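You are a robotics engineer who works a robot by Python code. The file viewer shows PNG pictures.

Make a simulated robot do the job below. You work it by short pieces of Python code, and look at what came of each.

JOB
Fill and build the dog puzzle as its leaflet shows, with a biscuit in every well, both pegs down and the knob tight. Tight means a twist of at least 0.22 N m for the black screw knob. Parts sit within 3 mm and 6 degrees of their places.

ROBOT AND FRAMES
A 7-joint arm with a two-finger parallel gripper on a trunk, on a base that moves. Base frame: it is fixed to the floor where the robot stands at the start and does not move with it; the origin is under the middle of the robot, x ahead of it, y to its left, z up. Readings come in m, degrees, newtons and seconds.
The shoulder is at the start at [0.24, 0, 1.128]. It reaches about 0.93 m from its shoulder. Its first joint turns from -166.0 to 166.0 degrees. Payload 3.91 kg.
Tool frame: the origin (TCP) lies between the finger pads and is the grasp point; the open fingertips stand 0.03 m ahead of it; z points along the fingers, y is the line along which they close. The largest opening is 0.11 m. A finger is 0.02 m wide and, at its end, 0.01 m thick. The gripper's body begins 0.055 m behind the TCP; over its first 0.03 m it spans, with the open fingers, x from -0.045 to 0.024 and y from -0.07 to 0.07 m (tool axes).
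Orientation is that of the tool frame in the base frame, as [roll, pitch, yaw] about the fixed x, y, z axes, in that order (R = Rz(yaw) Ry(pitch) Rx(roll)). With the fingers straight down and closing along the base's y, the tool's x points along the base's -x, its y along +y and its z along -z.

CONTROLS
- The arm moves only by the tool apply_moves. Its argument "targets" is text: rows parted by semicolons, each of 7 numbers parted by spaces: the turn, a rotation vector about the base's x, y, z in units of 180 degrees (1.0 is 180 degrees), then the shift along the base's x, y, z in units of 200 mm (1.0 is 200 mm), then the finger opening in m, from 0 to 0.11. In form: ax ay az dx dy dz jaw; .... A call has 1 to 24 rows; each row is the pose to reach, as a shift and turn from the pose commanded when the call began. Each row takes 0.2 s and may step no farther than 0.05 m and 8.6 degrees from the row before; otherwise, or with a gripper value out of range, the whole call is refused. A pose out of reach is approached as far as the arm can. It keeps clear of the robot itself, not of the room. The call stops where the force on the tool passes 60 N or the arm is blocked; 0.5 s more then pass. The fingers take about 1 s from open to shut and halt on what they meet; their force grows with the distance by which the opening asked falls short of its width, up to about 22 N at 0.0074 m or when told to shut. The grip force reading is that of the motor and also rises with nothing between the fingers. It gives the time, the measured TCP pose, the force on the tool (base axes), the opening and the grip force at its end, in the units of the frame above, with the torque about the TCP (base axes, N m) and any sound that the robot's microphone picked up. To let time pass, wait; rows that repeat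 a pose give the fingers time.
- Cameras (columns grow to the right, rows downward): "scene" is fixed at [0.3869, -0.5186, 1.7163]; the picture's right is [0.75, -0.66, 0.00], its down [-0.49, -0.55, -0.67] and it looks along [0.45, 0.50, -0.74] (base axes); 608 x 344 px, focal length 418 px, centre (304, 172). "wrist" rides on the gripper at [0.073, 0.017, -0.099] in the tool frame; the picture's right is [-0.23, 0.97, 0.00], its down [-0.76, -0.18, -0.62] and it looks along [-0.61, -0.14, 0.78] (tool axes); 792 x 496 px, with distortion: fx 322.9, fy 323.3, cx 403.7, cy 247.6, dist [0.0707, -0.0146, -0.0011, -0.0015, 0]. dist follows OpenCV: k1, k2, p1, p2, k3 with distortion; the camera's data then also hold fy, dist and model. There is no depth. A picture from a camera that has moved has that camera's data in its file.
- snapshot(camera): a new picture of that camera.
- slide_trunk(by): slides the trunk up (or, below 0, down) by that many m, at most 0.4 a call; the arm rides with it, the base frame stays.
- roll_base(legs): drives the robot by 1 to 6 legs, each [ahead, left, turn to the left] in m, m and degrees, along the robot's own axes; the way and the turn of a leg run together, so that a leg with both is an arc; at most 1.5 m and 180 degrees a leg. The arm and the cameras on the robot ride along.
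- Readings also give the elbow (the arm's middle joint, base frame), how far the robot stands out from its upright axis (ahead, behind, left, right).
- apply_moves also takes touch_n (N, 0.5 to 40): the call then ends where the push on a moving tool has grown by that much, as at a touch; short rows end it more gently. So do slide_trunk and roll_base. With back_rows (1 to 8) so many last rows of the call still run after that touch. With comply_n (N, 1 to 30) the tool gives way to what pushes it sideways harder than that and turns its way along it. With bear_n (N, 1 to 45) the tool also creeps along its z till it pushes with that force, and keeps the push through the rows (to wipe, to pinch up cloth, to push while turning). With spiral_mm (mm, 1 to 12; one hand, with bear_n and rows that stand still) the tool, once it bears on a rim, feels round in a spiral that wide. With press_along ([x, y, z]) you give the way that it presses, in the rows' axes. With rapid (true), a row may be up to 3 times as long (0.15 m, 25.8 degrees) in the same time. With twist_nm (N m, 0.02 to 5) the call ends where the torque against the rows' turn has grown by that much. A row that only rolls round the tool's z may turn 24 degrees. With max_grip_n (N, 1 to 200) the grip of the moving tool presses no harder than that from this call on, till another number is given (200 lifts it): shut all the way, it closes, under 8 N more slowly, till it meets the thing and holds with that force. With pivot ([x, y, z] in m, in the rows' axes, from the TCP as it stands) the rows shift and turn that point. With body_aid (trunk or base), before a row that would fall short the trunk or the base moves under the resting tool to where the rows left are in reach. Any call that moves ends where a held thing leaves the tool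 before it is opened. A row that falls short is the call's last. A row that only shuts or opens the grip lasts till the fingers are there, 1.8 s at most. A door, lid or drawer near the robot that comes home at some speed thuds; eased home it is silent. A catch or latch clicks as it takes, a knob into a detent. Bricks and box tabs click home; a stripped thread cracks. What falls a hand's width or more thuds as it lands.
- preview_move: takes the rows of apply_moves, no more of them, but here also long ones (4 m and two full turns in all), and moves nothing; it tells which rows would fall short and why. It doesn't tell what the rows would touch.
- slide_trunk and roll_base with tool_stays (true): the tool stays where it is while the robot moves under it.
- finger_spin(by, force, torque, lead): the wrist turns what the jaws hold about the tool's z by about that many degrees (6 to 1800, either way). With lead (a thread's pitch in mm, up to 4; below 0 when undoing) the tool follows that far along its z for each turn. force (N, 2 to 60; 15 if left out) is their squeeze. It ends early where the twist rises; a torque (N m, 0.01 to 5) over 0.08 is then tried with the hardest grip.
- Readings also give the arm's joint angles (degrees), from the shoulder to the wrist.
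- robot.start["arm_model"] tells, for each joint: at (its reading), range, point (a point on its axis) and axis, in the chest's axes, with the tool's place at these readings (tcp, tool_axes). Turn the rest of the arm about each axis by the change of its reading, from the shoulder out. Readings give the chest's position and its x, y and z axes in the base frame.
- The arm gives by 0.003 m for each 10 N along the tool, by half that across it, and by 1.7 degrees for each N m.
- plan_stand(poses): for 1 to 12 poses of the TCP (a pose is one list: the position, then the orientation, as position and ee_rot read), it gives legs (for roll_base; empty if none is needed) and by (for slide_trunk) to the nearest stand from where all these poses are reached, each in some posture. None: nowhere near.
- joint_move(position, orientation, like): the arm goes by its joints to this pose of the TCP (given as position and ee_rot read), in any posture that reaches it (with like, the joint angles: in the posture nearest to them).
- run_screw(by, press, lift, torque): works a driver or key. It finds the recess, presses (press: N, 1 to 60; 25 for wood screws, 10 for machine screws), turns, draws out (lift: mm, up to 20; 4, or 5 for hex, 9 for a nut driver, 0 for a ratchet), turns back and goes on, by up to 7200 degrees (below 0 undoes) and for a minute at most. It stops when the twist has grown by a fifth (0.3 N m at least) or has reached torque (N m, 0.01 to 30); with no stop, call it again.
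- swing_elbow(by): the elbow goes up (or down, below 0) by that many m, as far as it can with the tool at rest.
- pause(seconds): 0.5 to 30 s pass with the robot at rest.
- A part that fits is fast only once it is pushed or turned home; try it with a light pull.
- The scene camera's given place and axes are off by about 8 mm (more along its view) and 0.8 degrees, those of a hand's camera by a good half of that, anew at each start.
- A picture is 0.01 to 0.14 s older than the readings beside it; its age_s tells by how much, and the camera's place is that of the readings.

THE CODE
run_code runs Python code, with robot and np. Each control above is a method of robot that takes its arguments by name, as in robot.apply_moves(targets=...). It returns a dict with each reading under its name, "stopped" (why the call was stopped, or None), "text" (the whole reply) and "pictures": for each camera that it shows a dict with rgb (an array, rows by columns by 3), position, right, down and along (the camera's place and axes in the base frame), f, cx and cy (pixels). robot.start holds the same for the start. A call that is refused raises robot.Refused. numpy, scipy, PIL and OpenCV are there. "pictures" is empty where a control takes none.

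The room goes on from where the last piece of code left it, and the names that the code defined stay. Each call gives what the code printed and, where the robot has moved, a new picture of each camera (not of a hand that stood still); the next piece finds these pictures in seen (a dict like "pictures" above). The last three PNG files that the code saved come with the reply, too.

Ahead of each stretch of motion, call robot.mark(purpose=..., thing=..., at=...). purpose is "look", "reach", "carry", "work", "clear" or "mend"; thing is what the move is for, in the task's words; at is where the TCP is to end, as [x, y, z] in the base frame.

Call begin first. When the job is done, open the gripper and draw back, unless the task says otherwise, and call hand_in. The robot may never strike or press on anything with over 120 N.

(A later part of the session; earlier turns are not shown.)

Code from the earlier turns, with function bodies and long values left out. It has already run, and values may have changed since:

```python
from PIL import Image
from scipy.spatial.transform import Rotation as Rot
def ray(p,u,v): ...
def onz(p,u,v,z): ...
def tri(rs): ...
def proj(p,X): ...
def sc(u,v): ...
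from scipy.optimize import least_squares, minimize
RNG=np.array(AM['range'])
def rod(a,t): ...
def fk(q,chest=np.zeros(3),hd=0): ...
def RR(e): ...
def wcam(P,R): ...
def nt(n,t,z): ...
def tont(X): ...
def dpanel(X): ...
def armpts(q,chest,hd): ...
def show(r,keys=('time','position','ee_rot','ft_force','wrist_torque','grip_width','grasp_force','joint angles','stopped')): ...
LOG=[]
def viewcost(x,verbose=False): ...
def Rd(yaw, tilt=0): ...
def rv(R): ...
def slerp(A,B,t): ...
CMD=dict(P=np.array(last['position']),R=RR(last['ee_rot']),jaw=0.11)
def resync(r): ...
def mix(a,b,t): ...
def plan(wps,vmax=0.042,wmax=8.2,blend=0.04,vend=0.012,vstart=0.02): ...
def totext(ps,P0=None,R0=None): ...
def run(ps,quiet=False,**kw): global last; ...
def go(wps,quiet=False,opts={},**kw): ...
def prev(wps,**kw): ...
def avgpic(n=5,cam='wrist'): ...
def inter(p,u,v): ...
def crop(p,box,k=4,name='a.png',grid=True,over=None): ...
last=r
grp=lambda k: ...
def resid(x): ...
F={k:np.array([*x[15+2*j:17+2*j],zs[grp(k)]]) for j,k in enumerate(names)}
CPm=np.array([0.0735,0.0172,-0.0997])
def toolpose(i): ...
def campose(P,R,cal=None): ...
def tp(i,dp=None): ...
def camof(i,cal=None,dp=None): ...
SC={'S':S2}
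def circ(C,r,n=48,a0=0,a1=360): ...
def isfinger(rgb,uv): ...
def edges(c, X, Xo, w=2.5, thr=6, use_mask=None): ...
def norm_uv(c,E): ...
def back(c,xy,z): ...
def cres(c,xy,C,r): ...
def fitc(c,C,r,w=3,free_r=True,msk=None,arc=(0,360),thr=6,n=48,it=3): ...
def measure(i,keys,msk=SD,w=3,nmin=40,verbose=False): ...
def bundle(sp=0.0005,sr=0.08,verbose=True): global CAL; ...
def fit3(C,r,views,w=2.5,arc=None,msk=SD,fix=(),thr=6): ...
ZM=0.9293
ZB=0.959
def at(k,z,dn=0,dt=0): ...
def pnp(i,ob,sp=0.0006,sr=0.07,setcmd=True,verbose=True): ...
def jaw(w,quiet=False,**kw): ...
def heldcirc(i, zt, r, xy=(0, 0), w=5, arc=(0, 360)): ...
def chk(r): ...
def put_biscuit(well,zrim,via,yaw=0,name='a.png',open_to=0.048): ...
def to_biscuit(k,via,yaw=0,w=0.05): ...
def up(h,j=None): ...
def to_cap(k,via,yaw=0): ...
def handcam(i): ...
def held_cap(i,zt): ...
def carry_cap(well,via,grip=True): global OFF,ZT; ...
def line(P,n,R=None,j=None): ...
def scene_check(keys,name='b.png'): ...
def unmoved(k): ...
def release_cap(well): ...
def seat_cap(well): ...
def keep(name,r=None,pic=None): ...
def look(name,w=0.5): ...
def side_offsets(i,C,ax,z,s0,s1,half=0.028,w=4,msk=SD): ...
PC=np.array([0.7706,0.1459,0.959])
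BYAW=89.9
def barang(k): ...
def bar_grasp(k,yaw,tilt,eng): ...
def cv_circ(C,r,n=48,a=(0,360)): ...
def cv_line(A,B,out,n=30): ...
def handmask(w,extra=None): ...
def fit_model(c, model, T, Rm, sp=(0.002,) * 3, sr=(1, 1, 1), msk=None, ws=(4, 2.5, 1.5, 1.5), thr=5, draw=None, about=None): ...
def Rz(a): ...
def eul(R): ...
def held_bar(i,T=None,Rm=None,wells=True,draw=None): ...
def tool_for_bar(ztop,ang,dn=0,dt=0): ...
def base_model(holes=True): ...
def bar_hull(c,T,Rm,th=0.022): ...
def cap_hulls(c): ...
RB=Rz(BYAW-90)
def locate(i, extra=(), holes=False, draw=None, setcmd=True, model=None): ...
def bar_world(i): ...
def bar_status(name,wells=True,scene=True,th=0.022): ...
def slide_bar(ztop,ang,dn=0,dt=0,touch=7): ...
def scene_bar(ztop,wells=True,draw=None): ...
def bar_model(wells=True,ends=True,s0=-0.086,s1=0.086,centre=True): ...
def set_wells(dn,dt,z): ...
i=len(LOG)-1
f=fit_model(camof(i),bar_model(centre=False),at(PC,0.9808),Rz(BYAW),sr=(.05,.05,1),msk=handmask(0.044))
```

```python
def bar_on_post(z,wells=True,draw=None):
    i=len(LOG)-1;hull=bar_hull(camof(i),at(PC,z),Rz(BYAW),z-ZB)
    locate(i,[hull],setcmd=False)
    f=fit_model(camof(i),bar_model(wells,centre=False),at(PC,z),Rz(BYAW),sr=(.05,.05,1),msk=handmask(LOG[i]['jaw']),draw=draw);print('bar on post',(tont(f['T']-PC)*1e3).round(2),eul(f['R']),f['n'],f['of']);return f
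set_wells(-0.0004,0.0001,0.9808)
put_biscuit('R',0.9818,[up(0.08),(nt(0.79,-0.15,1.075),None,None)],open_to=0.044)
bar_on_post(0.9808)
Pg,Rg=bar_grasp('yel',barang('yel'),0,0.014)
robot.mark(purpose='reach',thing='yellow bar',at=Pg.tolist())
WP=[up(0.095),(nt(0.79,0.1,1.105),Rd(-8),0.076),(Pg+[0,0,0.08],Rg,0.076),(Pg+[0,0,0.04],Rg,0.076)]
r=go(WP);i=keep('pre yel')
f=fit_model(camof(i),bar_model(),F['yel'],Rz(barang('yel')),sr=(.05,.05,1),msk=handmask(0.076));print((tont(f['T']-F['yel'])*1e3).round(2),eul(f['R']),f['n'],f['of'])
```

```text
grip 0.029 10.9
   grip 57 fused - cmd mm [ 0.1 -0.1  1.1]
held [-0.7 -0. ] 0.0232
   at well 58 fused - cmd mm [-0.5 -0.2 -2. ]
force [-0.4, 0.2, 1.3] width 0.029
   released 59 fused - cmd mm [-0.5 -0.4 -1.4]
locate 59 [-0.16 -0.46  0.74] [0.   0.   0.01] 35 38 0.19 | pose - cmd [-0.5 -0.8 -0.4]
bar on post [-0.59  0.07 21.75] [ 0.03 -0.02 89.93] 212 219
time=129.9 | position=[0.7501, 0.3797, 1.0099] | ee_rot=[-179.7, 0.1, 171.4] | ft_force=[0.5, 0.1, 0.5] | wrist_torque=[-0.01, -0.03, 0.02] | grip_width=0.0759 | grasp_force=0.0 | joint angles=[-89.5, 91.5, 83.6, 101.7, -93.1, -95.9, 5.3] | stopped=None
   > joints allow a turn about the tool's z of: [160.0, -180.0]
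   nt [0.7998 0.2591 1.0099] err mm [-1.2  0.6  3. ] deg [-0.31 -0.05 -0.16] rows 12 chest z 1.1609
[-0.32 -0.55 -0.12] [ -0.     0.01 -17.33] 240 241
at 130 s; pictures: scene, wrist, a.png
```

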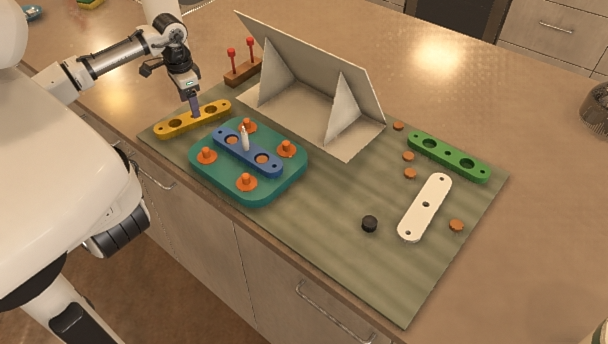

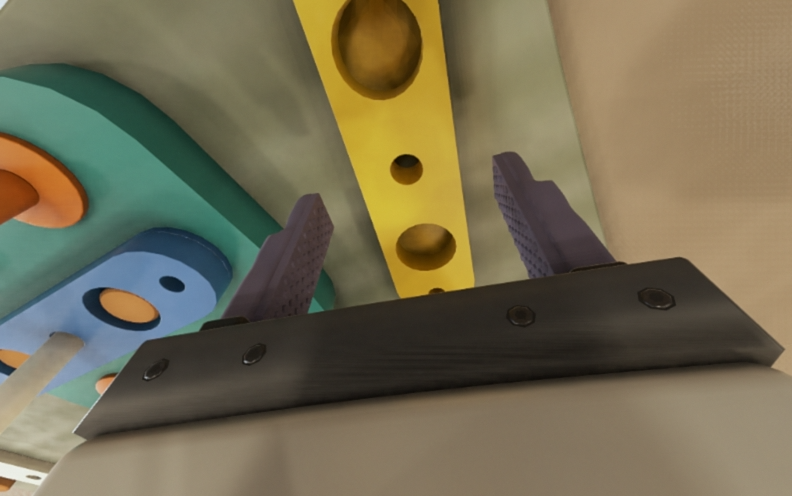

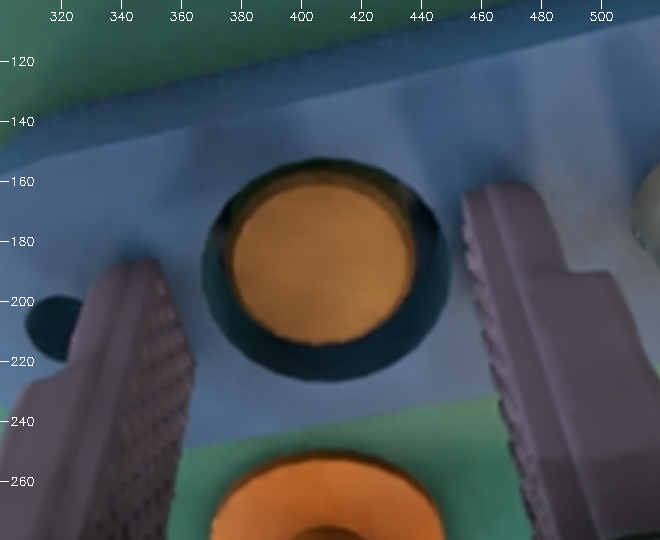

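```python
CMD['P']=CMD['P']+0.6*(tp(i)[0]-CMD['P'])
r=chk(go([(Pg,Rg,0.076)],True));r=jaw(0.0,max_grip_n=200);i=look('grip yel',0.3)
f=held_bar(i,F['yel'],Rz(barang('yel')));assert f['n']>120
Ph,Rh=tool_for_bar(1.078,BYAW-180);Pe,_=tool_for_bar(1.0028,BYAW-180)
WP=[up(0.085),(nt(0.79,0.17,1.115),Rd(-50),None),(Ph+[0,0,0.022],Rh,None),(Ph,Rh,None)]
robot.mark(purpose='carry',thing='yellow bar',at=Pe.tolist())
r=chk(go(WP));i=bar_status('hover yel')
```

```text
time=132.2 | position=[0.7516, 0.3795, 0.9672] | ee_rot=[-179.5, 0.2, 171.4] | ft_force=[0.4, 0.2, -0.5] | wrist_torque=[-0.02, -0.03, 0.0] | grip_width=0.0535 | grasp_force=22.0 | joint angles=[-89.5, 88.0, 86.7, 102.1, -89.1, -93.5, 5.3] | stopped=None
   > mean force: [0.05, 0.14, -0.13]
   > joints allow a turn about the tool's z of: [160.0, -180.0]
   nt [0.8013 0.2587 0.9672] err mm [0.3 0.4 0.3] deg [-0.52 -0.12 -0.16] rows 1 chest z 1.1609
   grip yel 61 fused - cmd mm [0.4 0.3 0.1]
bar in hand mm [ 0.33 -0.18 16.71] world [0.8009 0.2583 0.9502] [  0.02  -0.02 -17.37] n 165 167 0.13
time=135.2 | position=[0.7699, 0.1442, 1.0941] | ee_rot=[-179.6, 0.2, 98.7] | ft_force=[0.3, -0.3, -0.8] | wrist_torque=[0.01, 0.02, 0.02] | grip_width=0.0535 | grasp_force=22.1 | joint angles=[-75.3, 101.8, 74.2, 122.1, -108.9, -96.8, 41.0] | stopped=None
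   > joints allow a turn about the tool's z of: [130.0, -90.0]
   nt [0.7829 0.0234 1.0941] err mm [-1.1 -1.5 -0.6] deg [-0.07 -0.12 -0.01] rows 13 chest z 1.1635
bar in hand mm [ 0.35 -0.16 16.66] world [0.7827 0.0242 1.0777] [  0.37  -0.13 -90.07] n 165 167 0.13
locate 62 [0.67 0.26 0.06] [ 0.01 -0.02 -0.01] 91 91 0.09 | pose - cmd [-0.4 -0.6 -0.3]
bar - post nt mm [ -0.47  -0.53 118.74] [  0.39  -0.12 -90.08]
scene base [-0.19 -0.04] -0.13 207 bar [-0.49 -0.38] -90.27 320
at 135 s; pictures: scene, wrist
```

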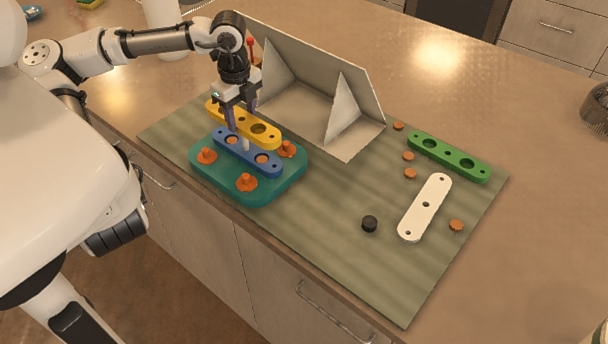

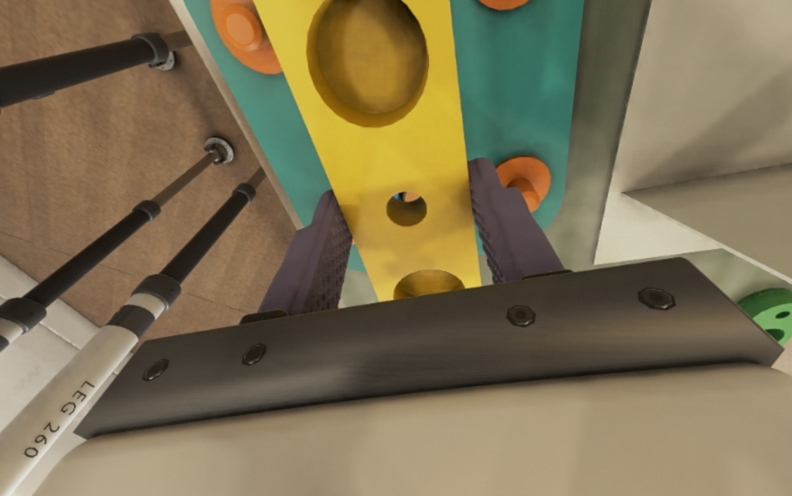

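```python
r=slide_bar(1.0028,BYAW-180,0,-0.0002);i=bar_status('seat yel',th=0.044)
```

```text
time=139.1 | position=[0.7719, 0.1458, 1.0193] | ee_rot=[-179.3, 0.1, 98.7] | ft_force=[-4.4, -0.9, 3.6] | wrist_torque=[0.02, -0.01, 0.02] | grip_width=0.0535 | grasp_force=22.8 | joint angles=[-75.2, 96.8, 83.2, 125.0, -100.1, -92.0, 40.1] | stopped=None
   > joints allow a turn about the tool's z of: [130.0, -200.0]
   nt [0.7852 0.0246 1.0193] err mm [0.8 0.4 1.3] deg [0.01 0.1  0.03] rows 12 chest z 1.1614
bar in hand mm [ 0.42 -0.21 16.75] world [0.784  0.0255 1.0028] [  0.15   0.08 -90.13] n 137 146 0.16
locate 63 [0.43 0.08 0.12] [ 0.01 -0.01 -0.01] 78 78 0.09 | pose - cmd [0.4 0.8 1.7]
bar - post nt mm [ 0.5   0.63 43.89] [  0.15   0.09 -90.14]
scene base [-0.02 -0.01] -0.18 226 bar [0.65 0.33] -90.21 285
at 139 s; pictures: scene, wrist
```

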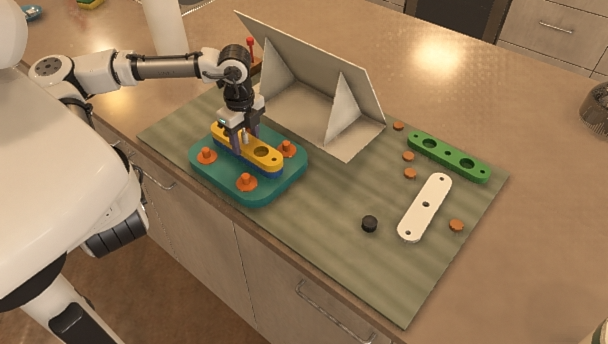

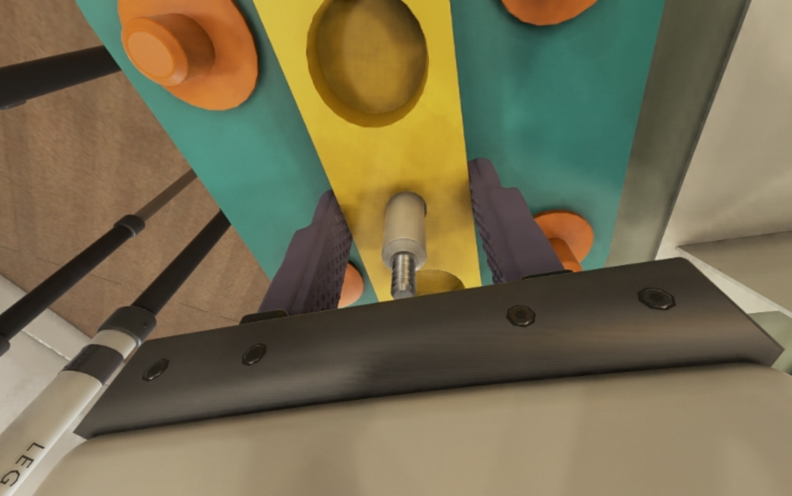

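```python
L0=nt(1.133,-0.178,0.932);LU=nt(0.0104,0.42,0);LV=nt(0.9805-1.133,0.003,1.1936-0.932)
def ik(P,R,chest,hd,q0,q3=None):
    def res(q):
        p,Rr,_=fk(q,chest,hd)
        return np.concatenate([(p-P)*100,rv(Rr@R.T)*20,[(q[2]-(q0[2] if q3 is None else q3))*0.002]])
    o=least_squares(res,np.clip(q0,RNG[:,0]+.1,RNG[:,1]-.1),bounds=(RNG[:,0],RNG[:,1]),x_scale=10);return o.x,np.linalg.norm(o.fun[:6])/100
HB=np.array([(x,y,z) for x in np.linspace(-.045,.024,4) for y in np.linspace(-.07,.07,8) for z in(-.055,-.075,-.095)])
def clear(q,chest,hd,w=0.05):
    p,R,P=fk(q,chest,hd);l=np.linspace(0,1,25)[:,None]
    FB=np.array([(x,sg*(w/2+y),z) for x in(-.01,.01) for sg in(-1,1) for y in(0,.014) for z in np.linspace(-.055,.03,5)])
    return dict(elbow=dpanel(P[3]).min()-.06,fore=dpanel(P[3]+l*(P[5]-P[3])).min()-.045,wrist=dpanel(P[5]).min()-.055,neck=dpanel(P[5]+l*(p-.1*R[:,2]-P[5])).min()-.038,
      body=dpanel(p+HB@R.T).min(),fing=dpanel(p+FB@R.T).min(),cam=dpanel(p+R@CPm).min()-.025)
def rep(name,P,R,chest,hd,q0,q3=None,w=.05):
    q,e=ik(P,R,chest,hd,np.array(q0,float),q3);cl=clear(q,chest,hd,w)
    print(name,q.round(0),'err',round(e*1e3,1),{k:int(v*1e3) for k,v in cl.items()});return q
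ch=np.array(last['chest position']);print(tont(ch));qb=[9,96,99,69,-99,-84,-77]
for k in('b6','b5'):
    for z in(0.964,1.02,1.06): rep(k,at(k,z),Rd(0),ch,9.1,qb,97)
print('stage 2')
for t,hd in((-0.3,0),(-0.4,0),(-0.48,0),(-0.55,0)):
    c2=nt(0.417,t,1.165);print('t',t)
    rep(' green',at('green',0.967),Rd(86.8),c2,8.9,[0,96,99,69,-99,-84,-150],97,.076)
    rep(' green',at('green',0.967),Rd(-93.2),c2,8.9,[0,96,99,69,-99,-84,30],97,.076)
    rep(' b4',at('b4',0.964),Rd(0),c2,8.9,qb,97)
    rep(' b3',at('b3',0.964)+nt(0,-.008,0),Rd(90,20),c2,8.9,[-20,96,99,49,-99,-84,-120],97)
    rep(' b3',at('b3',0.964)+nt(0,-.008,0),Rd(-90,-20),c2,8.9,[-20,96,99,49,-99,-84,60],97)
    rep(' post',at(PC,1.1),Rd(-90),c2,8.9,[-80,96,85,90,-99,-84,60],80)
```

```text
[ 0.3066 -0.0586  1.1614]
b6 [ 13.  94.  97.  53. -98. -87. -65.] err 0.0 {'elbow': 171, 'fore': 152, 'wrist': 256, 'neck': 273, 'body': 245, 'fing': 291, 'cam': 309}
b6 [  13.   99.   97.   51. -102.  -90.  -64.] err 0.0 {'elbow': 176, 'fore': 156, 'wrist': 257, 'neck': 272, 'body': 239, 'fing': 282, 'cam': 296}
b6 [  14.  103.   97.   49. -104.  -93.  -63.] err 0.0 {'elbow': 184, 'fore': 166, 'wrist': 263, 'neck': 272, 'body': 237, 'fing': 276, 'cam': 290}
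b5 [ -6.  95.  97.  61. -98. -86. -54.] err 0.0 {'elbow': 156, 'fore': 34, 'wrist': 92, 'neck': 108, 'body': 75, 'fing': 120, 'cam': 141}
b5 [  -6.  100.   97.   60. -102.  -89.  -53.] err 0.0 {'elbow': 161, 'fore': 40, 'wrist': 97, 'neck': 108, 'body': 75, 'fing': 110, 'cam': 125}
b5 [  -5.  104.   97.   58. -106.  -92.  -52.] err 0.0 {'elbow': 170, 'fore': 59, 'wrist': 110, 'neck': 108, 'body': 76, 'fing': 107, 'cam': 116}
stage 2
t -0.3
 green [ -32.   96.   97.   78.  -98.  -85. -132.] err 0.0 {'elbow': 83, 'fore': 16, 'wrist': 163, 'neck': 158, 'body': 140, 'fing': 176, 'cam': 239}
 green [-32.  96.  97.  78. -98. -85.  48.] err 0.0 {'elbow': 83, 'fore': 16, 'wrist': 163, 'neck': 158, 'body': 161, 'fing': 176, 'cam': 112}
 b4 [-48.  98.  97.  95. -98. -82. -46.] err 0.0 {'elbow': 142, 'fore': -6, 'wrist': 70, 'neck': 73, 'body': 41, 'fing': 73, 'cam': 88}
 b3 [ -37.   94.   97.   71.  -80.  -96. -124.] err 0.0 {'elbow': 95, 'fore': -20, 'wrist': 108, 'neck': 64, 'body': 14, 'fing': 18, 'cam': 122}
 b3 [-37.  94.  97.  71. -80. -96.  56.] err 0.0 {'elbow': 95, 'fore': -20, 'wrist': 108, 'neck': 64, 'body': 34, 'fing': 18, 'cam': 75}
 post [-112.  109.   80.  116. -112.  -90.   85.] err 0.0 {'elbow': 511, 'fore': 185, 'wrist': 175, 'neck': 163, 'body': 130, 'fing': 166, 'cam': 161}
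t -0.4
 green [ -42.   97.   97.   79.  -98.  -84. -122.] err 0.0 {'elbow': 115, 'fore': 51, 'wrist': 163, 'neck': 158, 'body': 140, 'fing': 176, 'cam': 239}
 green [-42.  97.  97.  79. -98. -84.  58.] err 0.0 {'elbow': 115, 'fore': 51, 'wrist': 163, 'neck': 158, 'body': 161, 'fing': 176, 'cam': 112}
 b4 [-57.  98.  97.  92. -98. -83. -34.] err 0.0 {'elbow': 182, 'fore': 19, 'wrist': 70, 'neck': 73, 'body': 41, 'fing': 73, 'cam': 88}
 b3 [ -44.   94.   97.   68.  -78.  -93. -113.] err 0.0 {'elbow': 120, 'fore': 13, 'wrist': 108, 'neck': 64, 'body': 14, 'fing': 18, 'cam': 122}
 b3 [-44.  94.  97.  68. -78. -93.  67.] err 0.0 {'elbow': 120, 'fore': 13, 'wrist': 108, 'neck': 64, 'body': 34, 'fing': 18, 'cam': 75}
 post [-109.  102.   80.   99. -104.  -98.   98.] err 0.0 {'elbow': 489, 'fore': 185, 'wrist': 175, 'neck': 163, 'body': 130, 'fing': 166, 'cam': 161}
t -0.48
 green [ -48.   96.   97.   76.  -98.  -85. -114.] err 0.0 {'elbow': 148, 'fore': 83, 'wrist': 163, 'neck': 158, 'body': 140, 'fing': 176, 'cam': 239}
 green [-48.  96.  97.  76. -98. -85.  66.] err 0.0 {'elbow': 148, 'fore': 83, 'wrist': 163, 'neck': 158, 'body': 161, 'fing': 176, 'cam': 112}
 b4 [-62.  97.  97.  86. -98. -84. -23.] err 0.0 {'elbow': 206, 'fore': 41, 'wrist': 70, 'neck': 73, 'body': 41, 'fing': 73, 'cam': 88}
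 b3 [ -47.   93.   97.   61.  -77.  -90. -104.] err 0.0 {'elbow': 145, 'fore': 44, 'wrist': 108, 'neck': 64, 'body': 14, 'fing': 18, 'cam': 122}
 b3 [-47.  93.  97.  61. -77. -90.  76.] err 0.0 {'elbow': 144, 'fore': 44, 'wrist': 108, 'neck': 64, 'body': 34, 'fing': 18, 'cam': 75}
 post [-104.  100.   80.   82.  -98. -101.  110.] err 0.0 {'elbow': 458, 'fore': 185, 'wrist': 175, 'neck': 163, 'body': 130, 'fing': 166, 'cam': 161}
t -0.55
 green [ -52.   96.   97.   71.  -98.  -85. -105.] err 0.0 {'elbow': 183, 'fore': 112, 'wrist': 163, 'neck': 158, 'body': 140, 'fing': 176, 'cam': 239}
 green [-52.  96.  97.  71. -98. -85.  75.] err 0.0 {'elbow': 183, 'fore': 112, 'wrist': 163, 'neck': 158, 'body': 161, 'fing': 176, 'cam': 112}
 b4 [-65.  96.  97.  79. -97. -84. -13.] err 0.0 {'elbow': 227, 'fore': 58, 'wrist': 70, 'neck': 73, 'body': 41, 'fing': 73, 'cam': 88}
 b3 [-48.  93.  97.  51. -76. -87. -93.] err 0.0 {'elbow': 177, 'fore': 72, 'wrist': 108, 'neck': 64, 'body': 14, 'fing': 18, 'cam': 122}
 b3 [-48.  93.  97.  51. -76. -87.  87.] err 0.0 {'elbow': 177, 'fore': 72, 'wrist': 108, 'neck': 64, 'body': 34, 'fing': 18, 'cam': 75}
 post [ -97.   98.   80.   64.  -93. -103.  122.] err 0.0 {'elbow': 414, 'fore': 185, 'wrist': 175, 'neck': 163, 'body': 130, 'fing': 166, 'cam': 161}
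at 139 s; pictures: none, as the robot has not moved
```

```python
robot.mark(purpose='clear',thing='yellow bar',at=(CMD['P']+[0,0,0.07]).tolist())
r=jaw(0.072,True);i=look('rel yel',0.3);unmoved('b6')
to_biscuit('b6',[(CMD['P']+[0,0,0.075],None,None),(nt(0.80,-0.17,1.09),Rd(-55),0.06)])
o=heldcirc(len(LOG)-1,0.022,0.0142,w=8)[0];print(o['C'],o['n']);assert np.hypot(*o['C'][:2])<0.005
set_wells(0.0004,0.0004,1.003)
put_biscuit('L',1.004,[up(0.09),(nt(0.784,-0.13,1.10),None,None),(at('L',1.10,0,-0.005),None,None)],open_to=0.044)
bar_on_post(1.003);scene_check(['b5','b4','b3','green','white'],None)
```

```text
rel yel 64 fused - cmd mm [-0.6 -0.8 -0.7]
scene {'b6': ([0.3, -0.2], 46)}
at b6 [0.0, 0.5, 0.4] [13.5, 96.8, 103.0, 52.3, -103.5, -84.1, -64.1]
   pre b6 65 fused - cmd mm [ 0.4  0.2 -2.6]
[ 0.0009 -0.0013 -0.022 ] 40
grip 0.0291 9.2
   grip 66 fused - cmd mm [-0.4 -0.4 -0.1]
held [-0.2 -0.1] 0.0212
   at well 67 fused - cmd mm [-0.3  0.8 -0.8]
force [0.7, -0.2, -0.1] width 0.0291
   released 68 fused - cmd mm [-0.6  0.2  0.6]
locate 68 [ 0.09 -0.09  0.14] [-0.    0.01  0.  ] 51 51 0.08 | pose - cmd [-0.4  0.   0.6]
bar on post [-0.07  0.19 43.97] [ 0.    0.01 89.89] 279 284
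scene {'b5': ([0.7, 0.3], 48), 'b4': ([0.8, 0.2], 48), 'b3': ([1.0, -0.2], 40), 'green': ([0.1, -0.1], 48), 'white': ([0.3, 0.2], 48)}
at 151 s; pictures: scene, wrist, a.png
```

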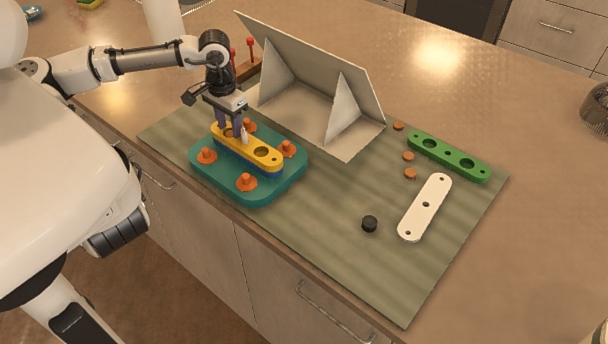

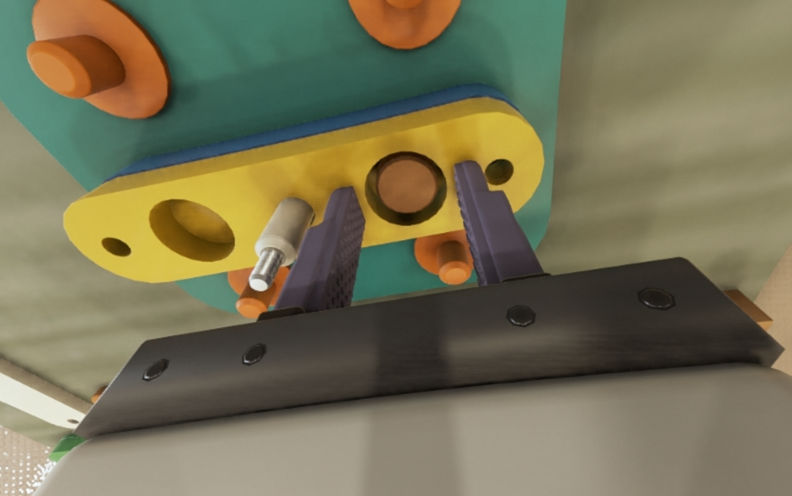

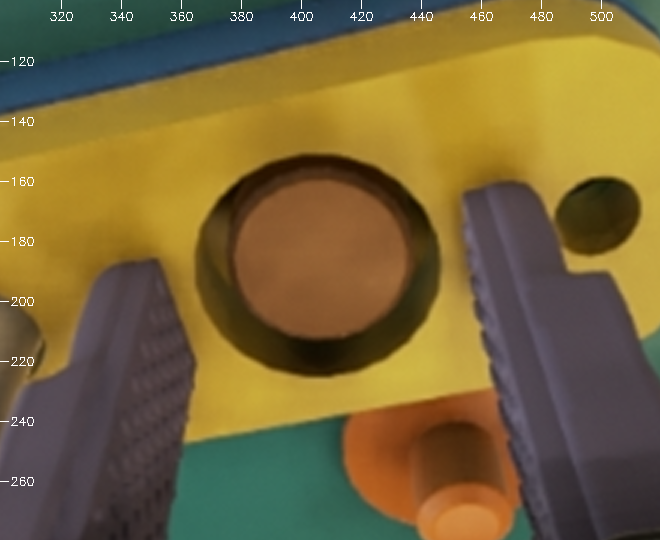

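```python
def pathclear(wps,q3s=(88,104),w=0.05,**kw):
    ch=np.array(last['chest position']);hd=np.degrees(np.arctan2(last['chest axes'][0][1],last['chest axes'][0][0]));worst={}
    for q3 in q3s:
        q=np.array(last['joint angles'],float)
        for P,R,j in plan(wps,**kw):
            q,e=ik(P,R,ch,hd,q,q3)
            for k,v in clear(q,ch,hd,w).items(): worst[k]=min(worst.get(k,9),v)
    print('least clearance mm',{k:int(v*1e3) for k,v in worst.items()});return min(worst.values())
via=[up(0.07,0.05),(nt(0.79,-0.05,1.10),None,None),(nt(0.88,-0.29,1.08),None,None)]
assert pathclear(via+[(at('b5',1.02),Rd(0),None),(at('b5',0.964),None,None)])>0.025
to_biscuit('b5',via)
o=heldcirc(len(LOG)-1,0.022,0.0142,w=8)[0];print(o['C'],o['n']);assert np.hypot(*o['C'][:2])<0.005
set_wells(0,0.0002,1.003)
put_biscuit('R',1.004,[up(0.06),(nt(0.87,-0.28,1.07),None,None),(nt(0.79,-0.1,1.085),None,None)],open_to=0.044)
f=bar_on_post(1.003)
```

```text
least clearance mm {'elbow': 155, 'fore': 32, 'wrist': 91, 'neck': 97, 'body': 62, 'fing': 110, 'cam': 129}
at b5 [0.2, 0.9, 0.4] [-6.2, 95.5, 98.1, 60.9, -98.8, -85.7, -53.7]
   pre b5 69 fused - cmd mm [0.5 0.6 0.7]
[-0.0009 -0.0005 -0.022 ] 43
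grip 0.0288 8.9
   grip 70 fused - cmd mm [-0.   0.1  0. ]
held [ 0.3 -0. ] 0.023
   at well 71 fused - cmd mm [ 0.4 -0.7 -0.1]
force [-0.2, -0.2, 0.2] width 0.0288
   released 72 fused - cmd mm [ 0.4 -0.5 -0.2]
locate 72 [-0.18  0.03  0.32] [0.   0.   0.01] 41 42 0.18 | pose - cmd [ 0.1 -0.4  0.2]
bar on post [ 0.34  0.17 43.88] [ 0.01  0.01 89.85] 224 231
at 161 s; pictures: scene, wrist, a.png
```

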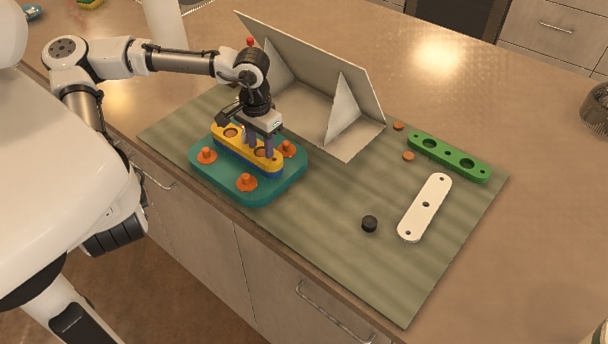

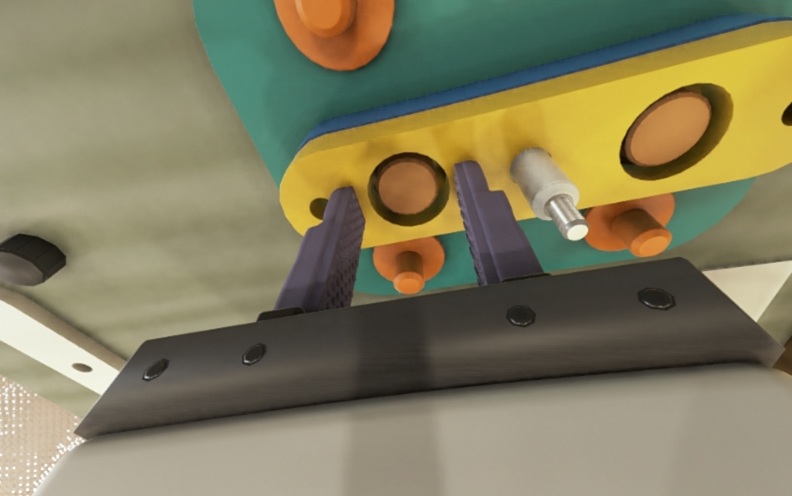

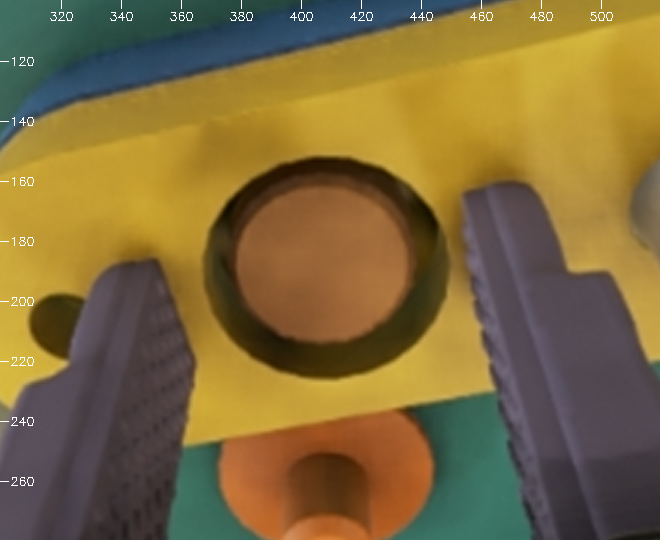

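```python
ims=[]
for i in (62,3):
    c=camof(i);ov=[]
    for t,col in((-0.06,(0,255,0)),(-0.5,(255,0,255))):
        n0=0.277 if t<-0.1 else 0.167
        X=np.vstack([np.linspace(nt(n0+a[0],t+a[1],0),nt(n0+b[0],t+b[1],0),60) for a,b in(((.34,.34),(.34,-.34)),((.34,-.34),(-.34,-.34)),((-.34,-.34),(-.34,.34)))])
        X=X[(X-c['position'])@c['along']>0.3];ov.append((proj(c,X),col))
    ims.append(crop(c,(0,0,300,496),3,None,over=ov))
Image.fromarray(np.hstack(ims)).save('a.png')
for i,uv in((6,(135,318)),(6,(95,355)),(62,(20,325)),(62,(100,385)),(3,(105,312))): print(i,uv,tont(onz(camof(i),*uv,0)))
print(tri([ray(camof(6),135,312),ray(camof(3),108,309)]))
```

```text
6 (135, 318) [-0.7851 -1.6635  0.    ]
6 (95, 355) [-1.2376 -2.018   0.    ]
62 (20, 325) [-1.6055 -0.8976  0.    ]
62 (100, 385) [-1.6888 -1.5322  0.    ]
3 (105, 312) [-0.7842 -1.6382  0.    ]
(array([-0.5059, -1.7175, -0.0081]), [0.00029828884678236787, 0.00029828884678240295])
at 161 s; pictures: a.png
```

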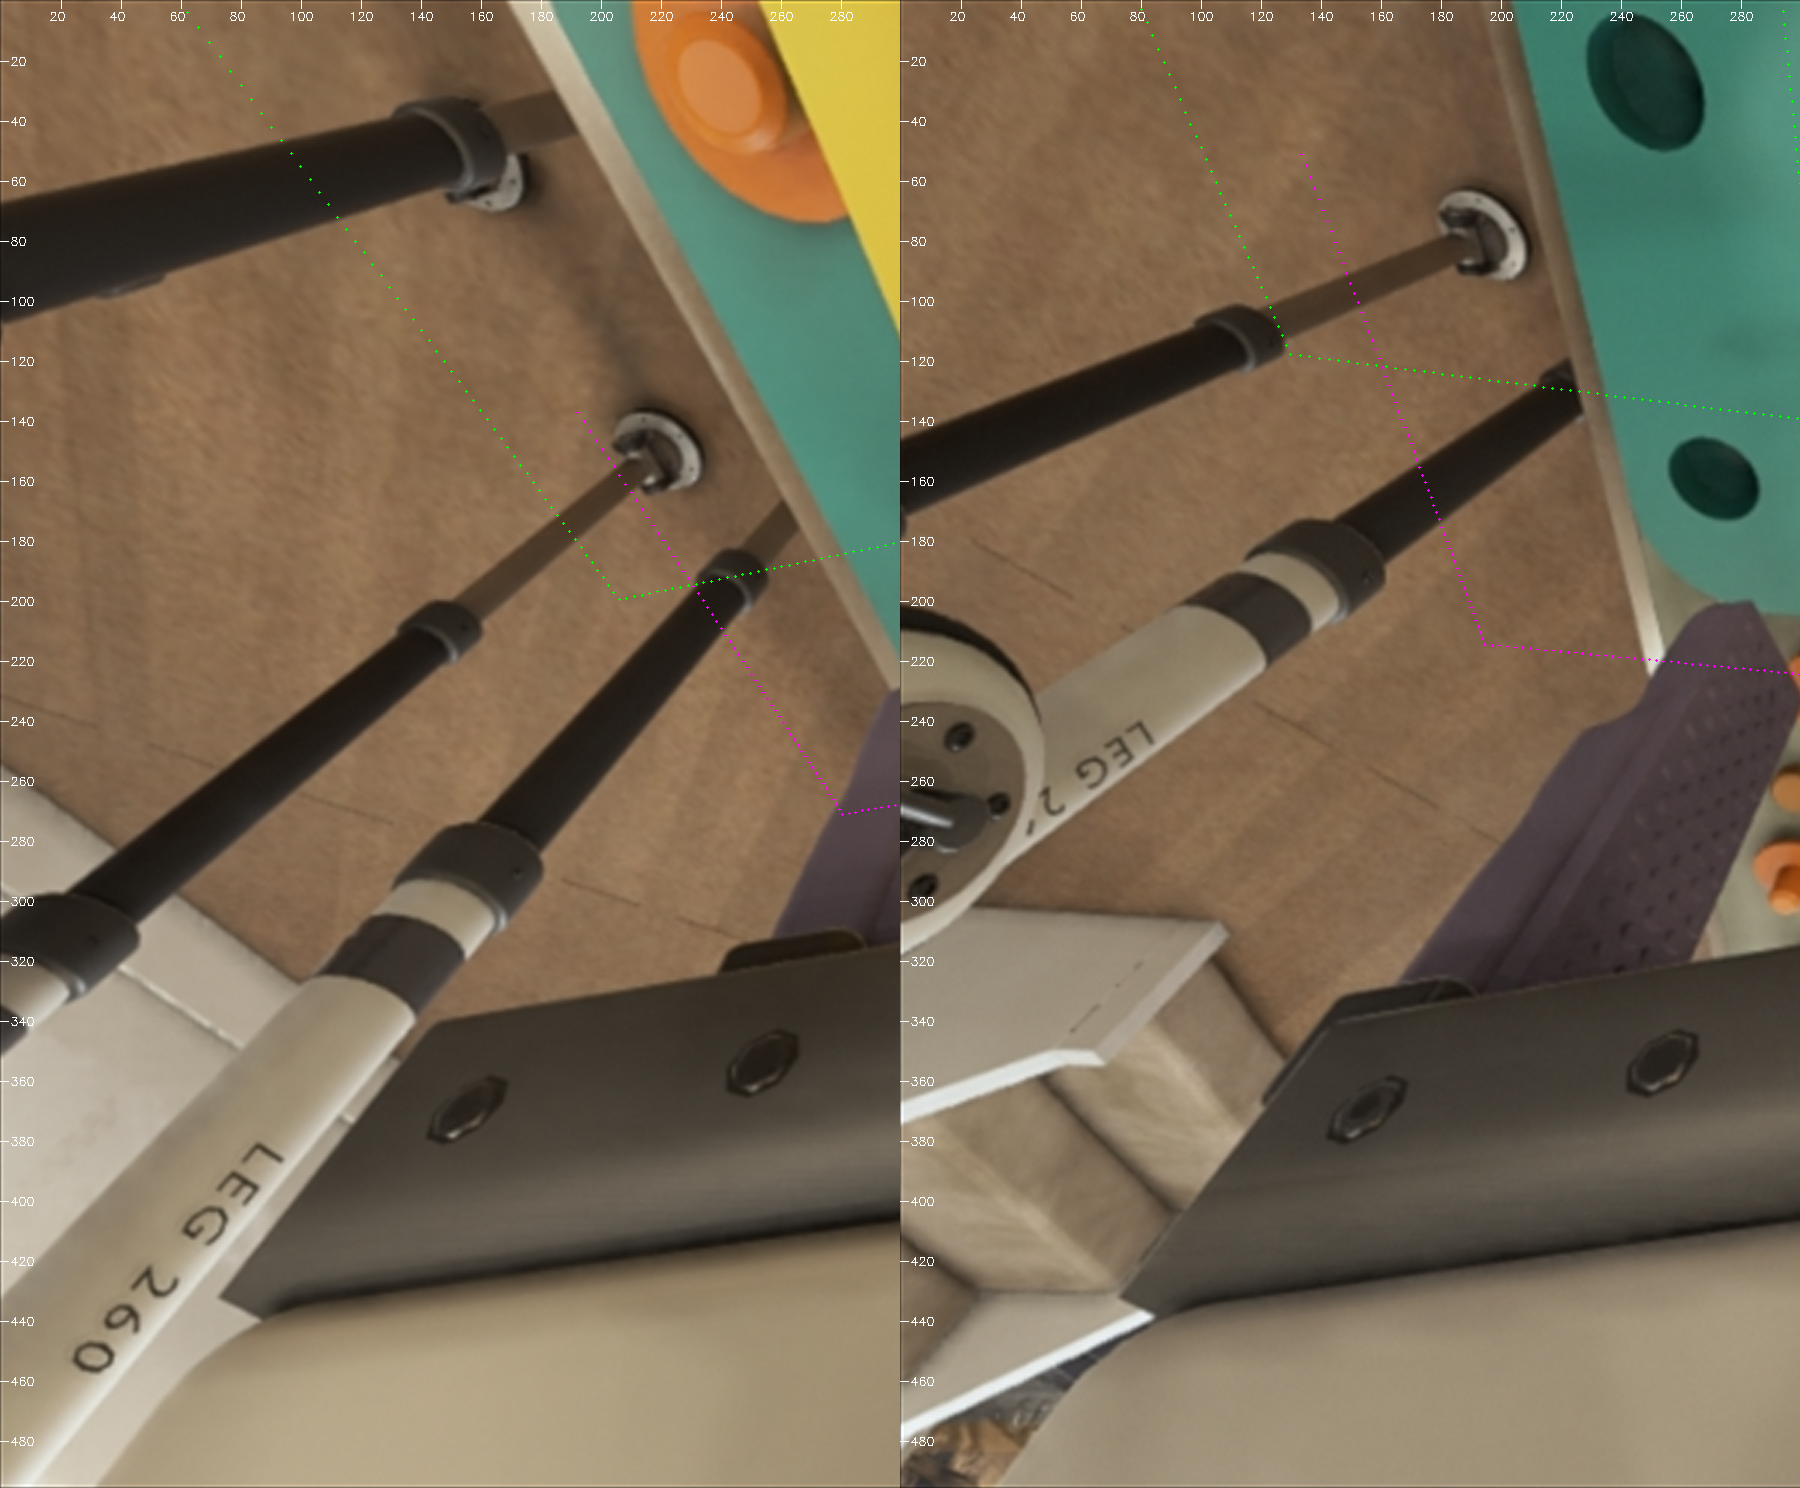

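```python
print(scene_check(['b4','b3','green','green1','green2','white','white1','white2'],None))
Pg,Rg=bar_grasp('green',barang('green'),0,0.014)
robot.mark(purpose='reach',thing='green bar',at=Pg.tolist())
r=chk(go([up(0.07,0.06)],True))
r=robot.roll_base(legs=[[0.108,-0.44,0]]);last=r;resync(r);print(r['text']);print(tont(r['chest position']))
i=look('rolled',0.5)
ob=measure(i,['white','white1','white2','green','green1','green2','greenw1','greenw2','b4','b3'],msk=handmask(0.06),verbose=True)
WP=[(Pg+[0,0,0.10]+nt(-0.03,-0.02,0),Rg,0.076),(Pg+[0,0,0.04],Rg,0.076)]
prev(WP+[(Pg,Rg,None)]);pathclear(WP+[(Pg,Rg,None)],w=.076)
```

```text
scene {'b4': ([0.7, 0.2], 48), 'b3': ([0.9, -0.1], 38), 'green': ([0.1, -0.1], 48), 'green1': ([-0.0, -0.2], 48), 'green2': ([-0.1, -0.3], 48), 'white': ([0.3, 0.2], 48), 'white1': ([-0.0, -0.1], 48), 'white2': ([0.1, -0.2], 48)}
{'b4': ([0.7, 0.2], 48), 'b3': ([0.9, -0.1], 38), 'green': ([0.1, -0.1], 48), 'green1': ([-0.0, -0.2], 48), 'green2': ([-0.1, -0.3], 48), 'white': ([0.3, 0.2], 48), 'white1': ([-0.0, -0.1], 48), 'white2': ([0.1, -0.2], 48)}
time: 166.3
position: [0.9557, -0.3211, 1.106]
ee_rot: [-179.9, 0.0, -171.0]
ft_force: [-0.6, -0.4, -0.6]
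wrist_torque: [-0.02, -0.02, 0.0]
grip_width: 0.06
grasp_force: 0.2
joint angles: [-69.5, 106.9, 74.3, 122.9, -112.6, -93.3, -56.2]
elbow: [0.6876, -0.0832, 1.2756]
trunk travel left (down, up): [-0.677, 0.006]
robot x, y, heading: [0.3494, -0.4463, 9.3]
stands out: [0.667, 0.34, 0.38, 0.34]
chest position: [0.4886, -0.424, 1.1627]
chest axes: [[0.987, 0.1606, -0.0001], [-0.1606, 0.987, -0.0004], [0.0, 0.0004, 1.0]]
[ 0.4171 -0.4945  1.1627]
   rolled 73 fused - cmd mm [-0.2  0.4 -0.1]
16 every row is in reach
least clearance mm {'elbow': 154, 'fore': 88, 'wrist': 163, 'neck': 158, 'body': 161, 'fing': 176, 'cam': 112}
at 166 s; pictures: scene, wrist
```

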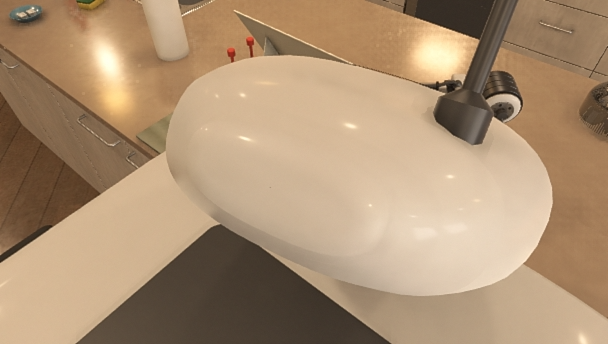

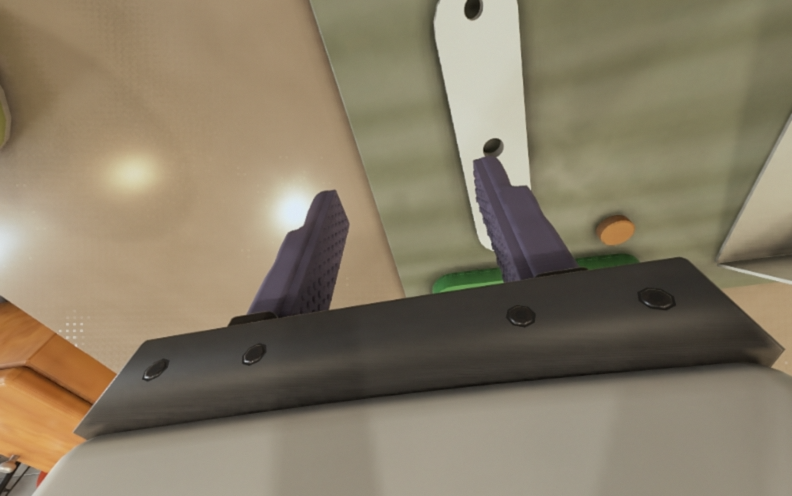

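```python
r=chk(go(WP));i=keep('pre green')
f=fit_model(camof(i),bar_model(),F['green'],Rz(barang('green')),sr=(.05,.05,1),msk=handmask(0.076));print((tont(f['T']-F['green'])*1e3).round(2),eul(f['R']),f['n'],f['of'],r['elbow'])
```

```text
time=169.9 | position=[1.162, -0.1895, 1.005] | ee_rot=[179.9, -0.1, 95.6] | ft_force=[0.3, 0.3, -0.8] | wrist_torque=[0.0, -0.02, -0.02] | grip_width=0.0765 | grasp_force=0.0 | joint angles=[-48.8, 92.8, 85.7, 74.3, -91.3, -94.9, 68.1] | stopped=None
   > joints allow a turn about the tool's z of: [100.0, -240.0]
   nt [ 1.1187 -0.367   1.005 ] err mm [ 1.3 -0.9 -1.9] deg [ 0.11 -0.09 -0.07] rows 15 chest z 1.1592
[ 0.11 -1.16 -0.59] [  0.    -0.01 -93.17] 238 239 [0.8095, -0.1218, 1.1768]
at 170 s; pictures: scene, wrist
```

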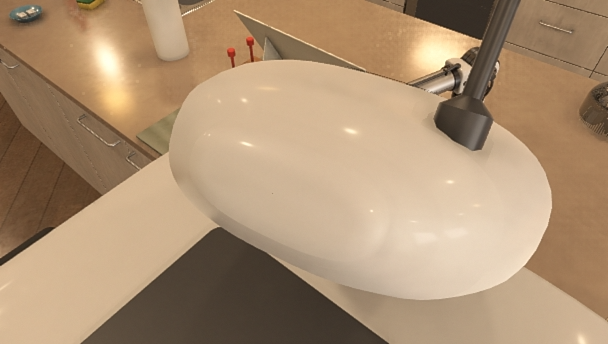

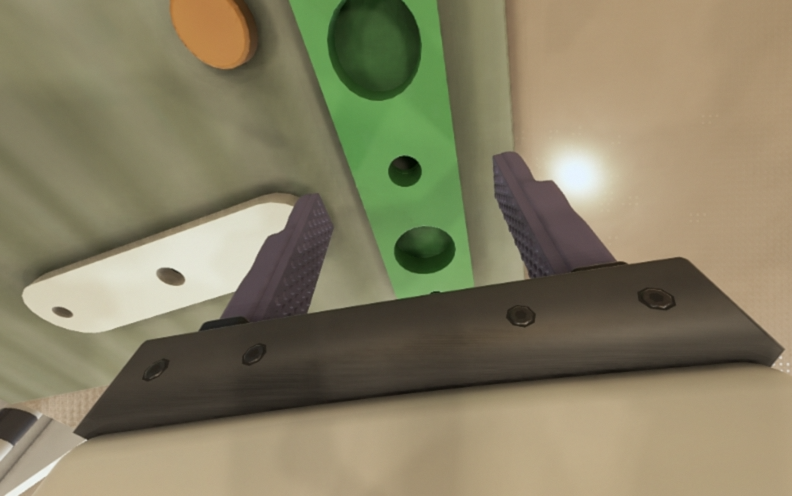

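```python
Pt=tp(i)[0]-(f['T']-F['green']);CMD['P']=CMD['P']+0.6*(Pt-CMD['P'])
r=chk(go([(Pg,Rg,0.076)],True));r=jaw(0.0,max_grip_n=200);i=look('grip green',0.3)
f=held_bar(i,F['green'],Rz(barang('green')));assert f['n']>120
Ph,Rh=tool_for_bar(1.078,BYAW-180);Pe,_=tool_for_bar(1.025,BYAW-180)
WP=[up(0.06),(nt(0.84,-0.36,1.10),None,None),(nt(0.785,-0.15,1.118),Rh,None),(Ph+[0,0,0.022],Rh,None),(Ph,Rh,None)]
prev(WP+[(Pe,Rh,None)],blend=0.06);assert pathclear(WP,w=.06,blend=0.06)>0.03
robot.mark(purpose='carry',thing='green bar',at=Pe.tolist())
r=chk(go(WP,blend=0.06));i=bar_status('hover green',scene=False)
```

```text
time=172.0 | position=[1.1605, -0.1897, 0.9674] | ee_rot=[179.9, -0.1, 95.6] | ft_force=[-0.7, 0.5, 0.2] | wrist_torque=[0.02, 0.05, -0.04] | grip_width=0.0535 | grasp_force=21.5 | joint angles=[-49.3, 89.4, 87.2, 75.3, -88.6, -92.5, 67.7] | stopped=None
   > mean force: [0.06, -0.13, 0.08]
   > joints allow a turn about the tool's z of: [100.0, -240.0]
   nt [ 1.1172 -0.367   0.9674] err mm [-0.2 -1.1  0.5] deg [ 0.11 -0.09 -0.07] rows 1 chest z 1.1591
   grip green 75 fused - cmd mm [-0.2 -1.2  0.1]
bar in hand mm [-0.31 -0.12 15.84] world [ 1.117  -0.3672  0.9511] [  0.64  -0.14 -93.19] n 160 165 0.13
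21 every row is in reach
least clearance mm {'elbow': 154, 'fore': 88, 'wrist': 147, 'neck': 145, 'body': 109, 'fing': 140, 'cam': 90}
time=176.5 | position=[0.7709, 0.1448, 1.0944] | ee_rot=[-179.3, -0.1, 98.5] | ft_force=[0.6, -0.2, -1.9] | wrist_torque=[-0.03, 0.04, -0.02] | grip_width=0.0535 | grasp_force=21.9 | joint angles=[-102.5, 101.2, 82.6, 78.8, -99.4, -99.8, 113.0] | stopped=None
   > joints allow a turn about the tool's z of: [60.0, -220.0]
   nt [0.784  0.0238 1.0944] err mm [ 0.1 -1.4  0.6] deg [-0.16  0.09 -0.17] rows 20 chest z 1.1598
bar in hand mm [-0.27 -0.1  15.74] world [0.7839 0.0242 1.0785] [  0.13  -0.13 -90.25] n 151 164 0.15
locate 76 [1.18 0.18 0.19] [ 0.02 -0.03  0.01] 90 90 0.09 | pose - cmd [ 1.3 -0.5  0.6]
bar - post nt mm [  1.23  -0.71 119.72] [  0.17  -0.12 -90.24]
at 176 s; pictures: scene, wrist
```

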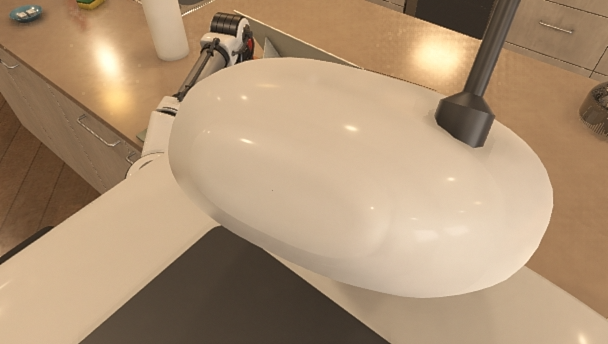

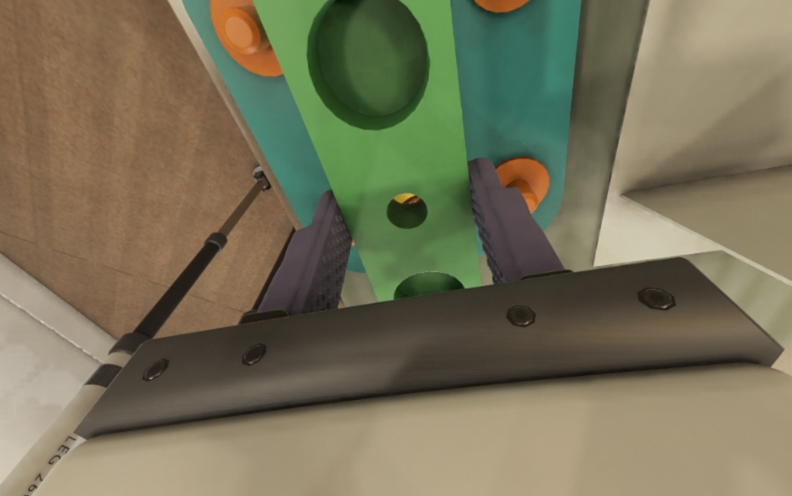

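```python
r=slide_bar(1.025,BYAW-180,0.0003,-0.0003);i=bar_status('seat green',th=0.066,scene=False)
```

```text
time=179.6 | position=[0.7708, 0.1449, 1.0398] | ee_rot=[-179.5, 0.0, 99.0] | ft_force=[0.2, -0.5, 2.4] | wrist_torque=[0.3, -0.05, 0.0] | grip_width=0.0535 | grasp_force=21.5 | joint angles=[-103.7, 96.4, 85.4, 81.9, -95.5, -95.8, 111.5] | stopped=None
   > joints allow a turn about the tool's z of: [60.0, -280.0]
   nt [0.7839 0.0239 1.0398] err mm [-0.4 -1.   0.6] deg [-0.18 -0.16  0.35] rows 10 chest z 1.1638
bar in hand mm [-0.26 -0.15 15.8 ] world [0.7834 0.0241 1.0244] [  0.05  -0.18 -89.81] n 136 149 0.19
locate 77 [0.22 0.02 0.51] [ 0.02 -0.   -0.02] 83 83 0.08 | pose - cmd [-0.5 -0.6  1.5]
bar - post nt mm [-0.27 -0.85 65.91] [  0.06  -0.15 -89.84]
at 180 s; pictures: scene, wrist
```

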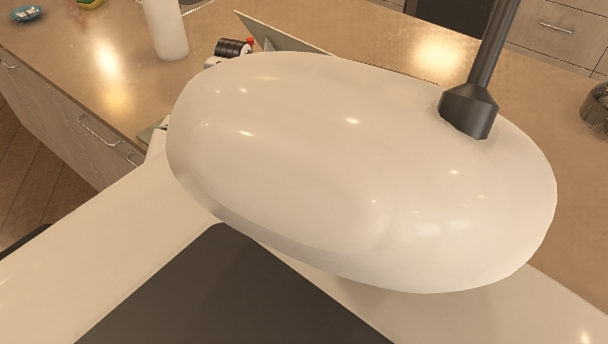

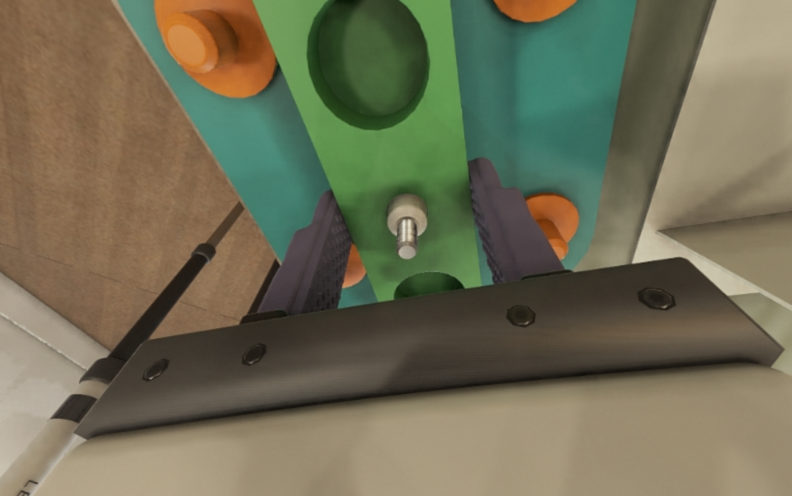

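```python
robot.mark(purpose='clear',thing='green bar',at=(CMD['P']+[0,0,0.06]).tolist())
r=jaw(0.072,True);i=look('rel green',0.3)
via=[up(0.06),(nt(0.80,-0.2,1.10),Rd(-60),0.06),(nt(0.97,-0.32,1.06),Rd(-15),0.05)]
tgt=at('b4',ZM+0.0345);WP=via+[(tgt+[0,0,0.045],Rd(0),0.05)]
prev(WP+[(tgt,None,None)]);assert pathclear(WP+[(tgt,None,None)],q3s=(82,100))>0.025
robot.mark(purpose='reach',thing='biscuit',at=tgt.tolist())
r=chk(go(WP));i=look('over b4',0.5);ob=measure(i,['b4','b3','white2'],msk=handmask(0.05),verbose=True,nmin=30)
```

```text
rel green 78 fused - cmd mm [-1.3 -0.2 -1.3]
18 every row is in reach
least clearance mm {'elbow': 211, 'fore': 44, 'wrist': 70, 'neck': 73, 'body': 41, 'fing': 72, 'cam': 82}
time=184.3 | position=[1.0898, -0.1212, 1.0077] | ee_rot=[-179.7, -0.3, -171.4] | ft_force=[0.1, 0.5, -0.3] | wrist_torque=[0.0, -0.02, 0.01] | grip_width=0.0504 | grasp_force=0.1 | joint angles=[-62.4, 103.4, 97.4, 84.1, -104.7, -84.4, -19.4] | stopped=None
   > joints allow a turn about the tool's z of: [190.0, -160.0]
   nt [ 1.0579 -0.2883  1.0077] err mm [ 0.8  0.3 -1.1] deg [-0.34  0.25 -0.3 ] rows 17 chest z 1.1609
   over b4 79 fused - cmd mm [ 0.5 -0.3 -1. ]
79 b4 [ 0.4 -0.4] 14.88 45 0.18
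79 white2 [ 0.4 -0.9] 6.13 48 0.1
at 184 s; pictures: scene, wrist
```

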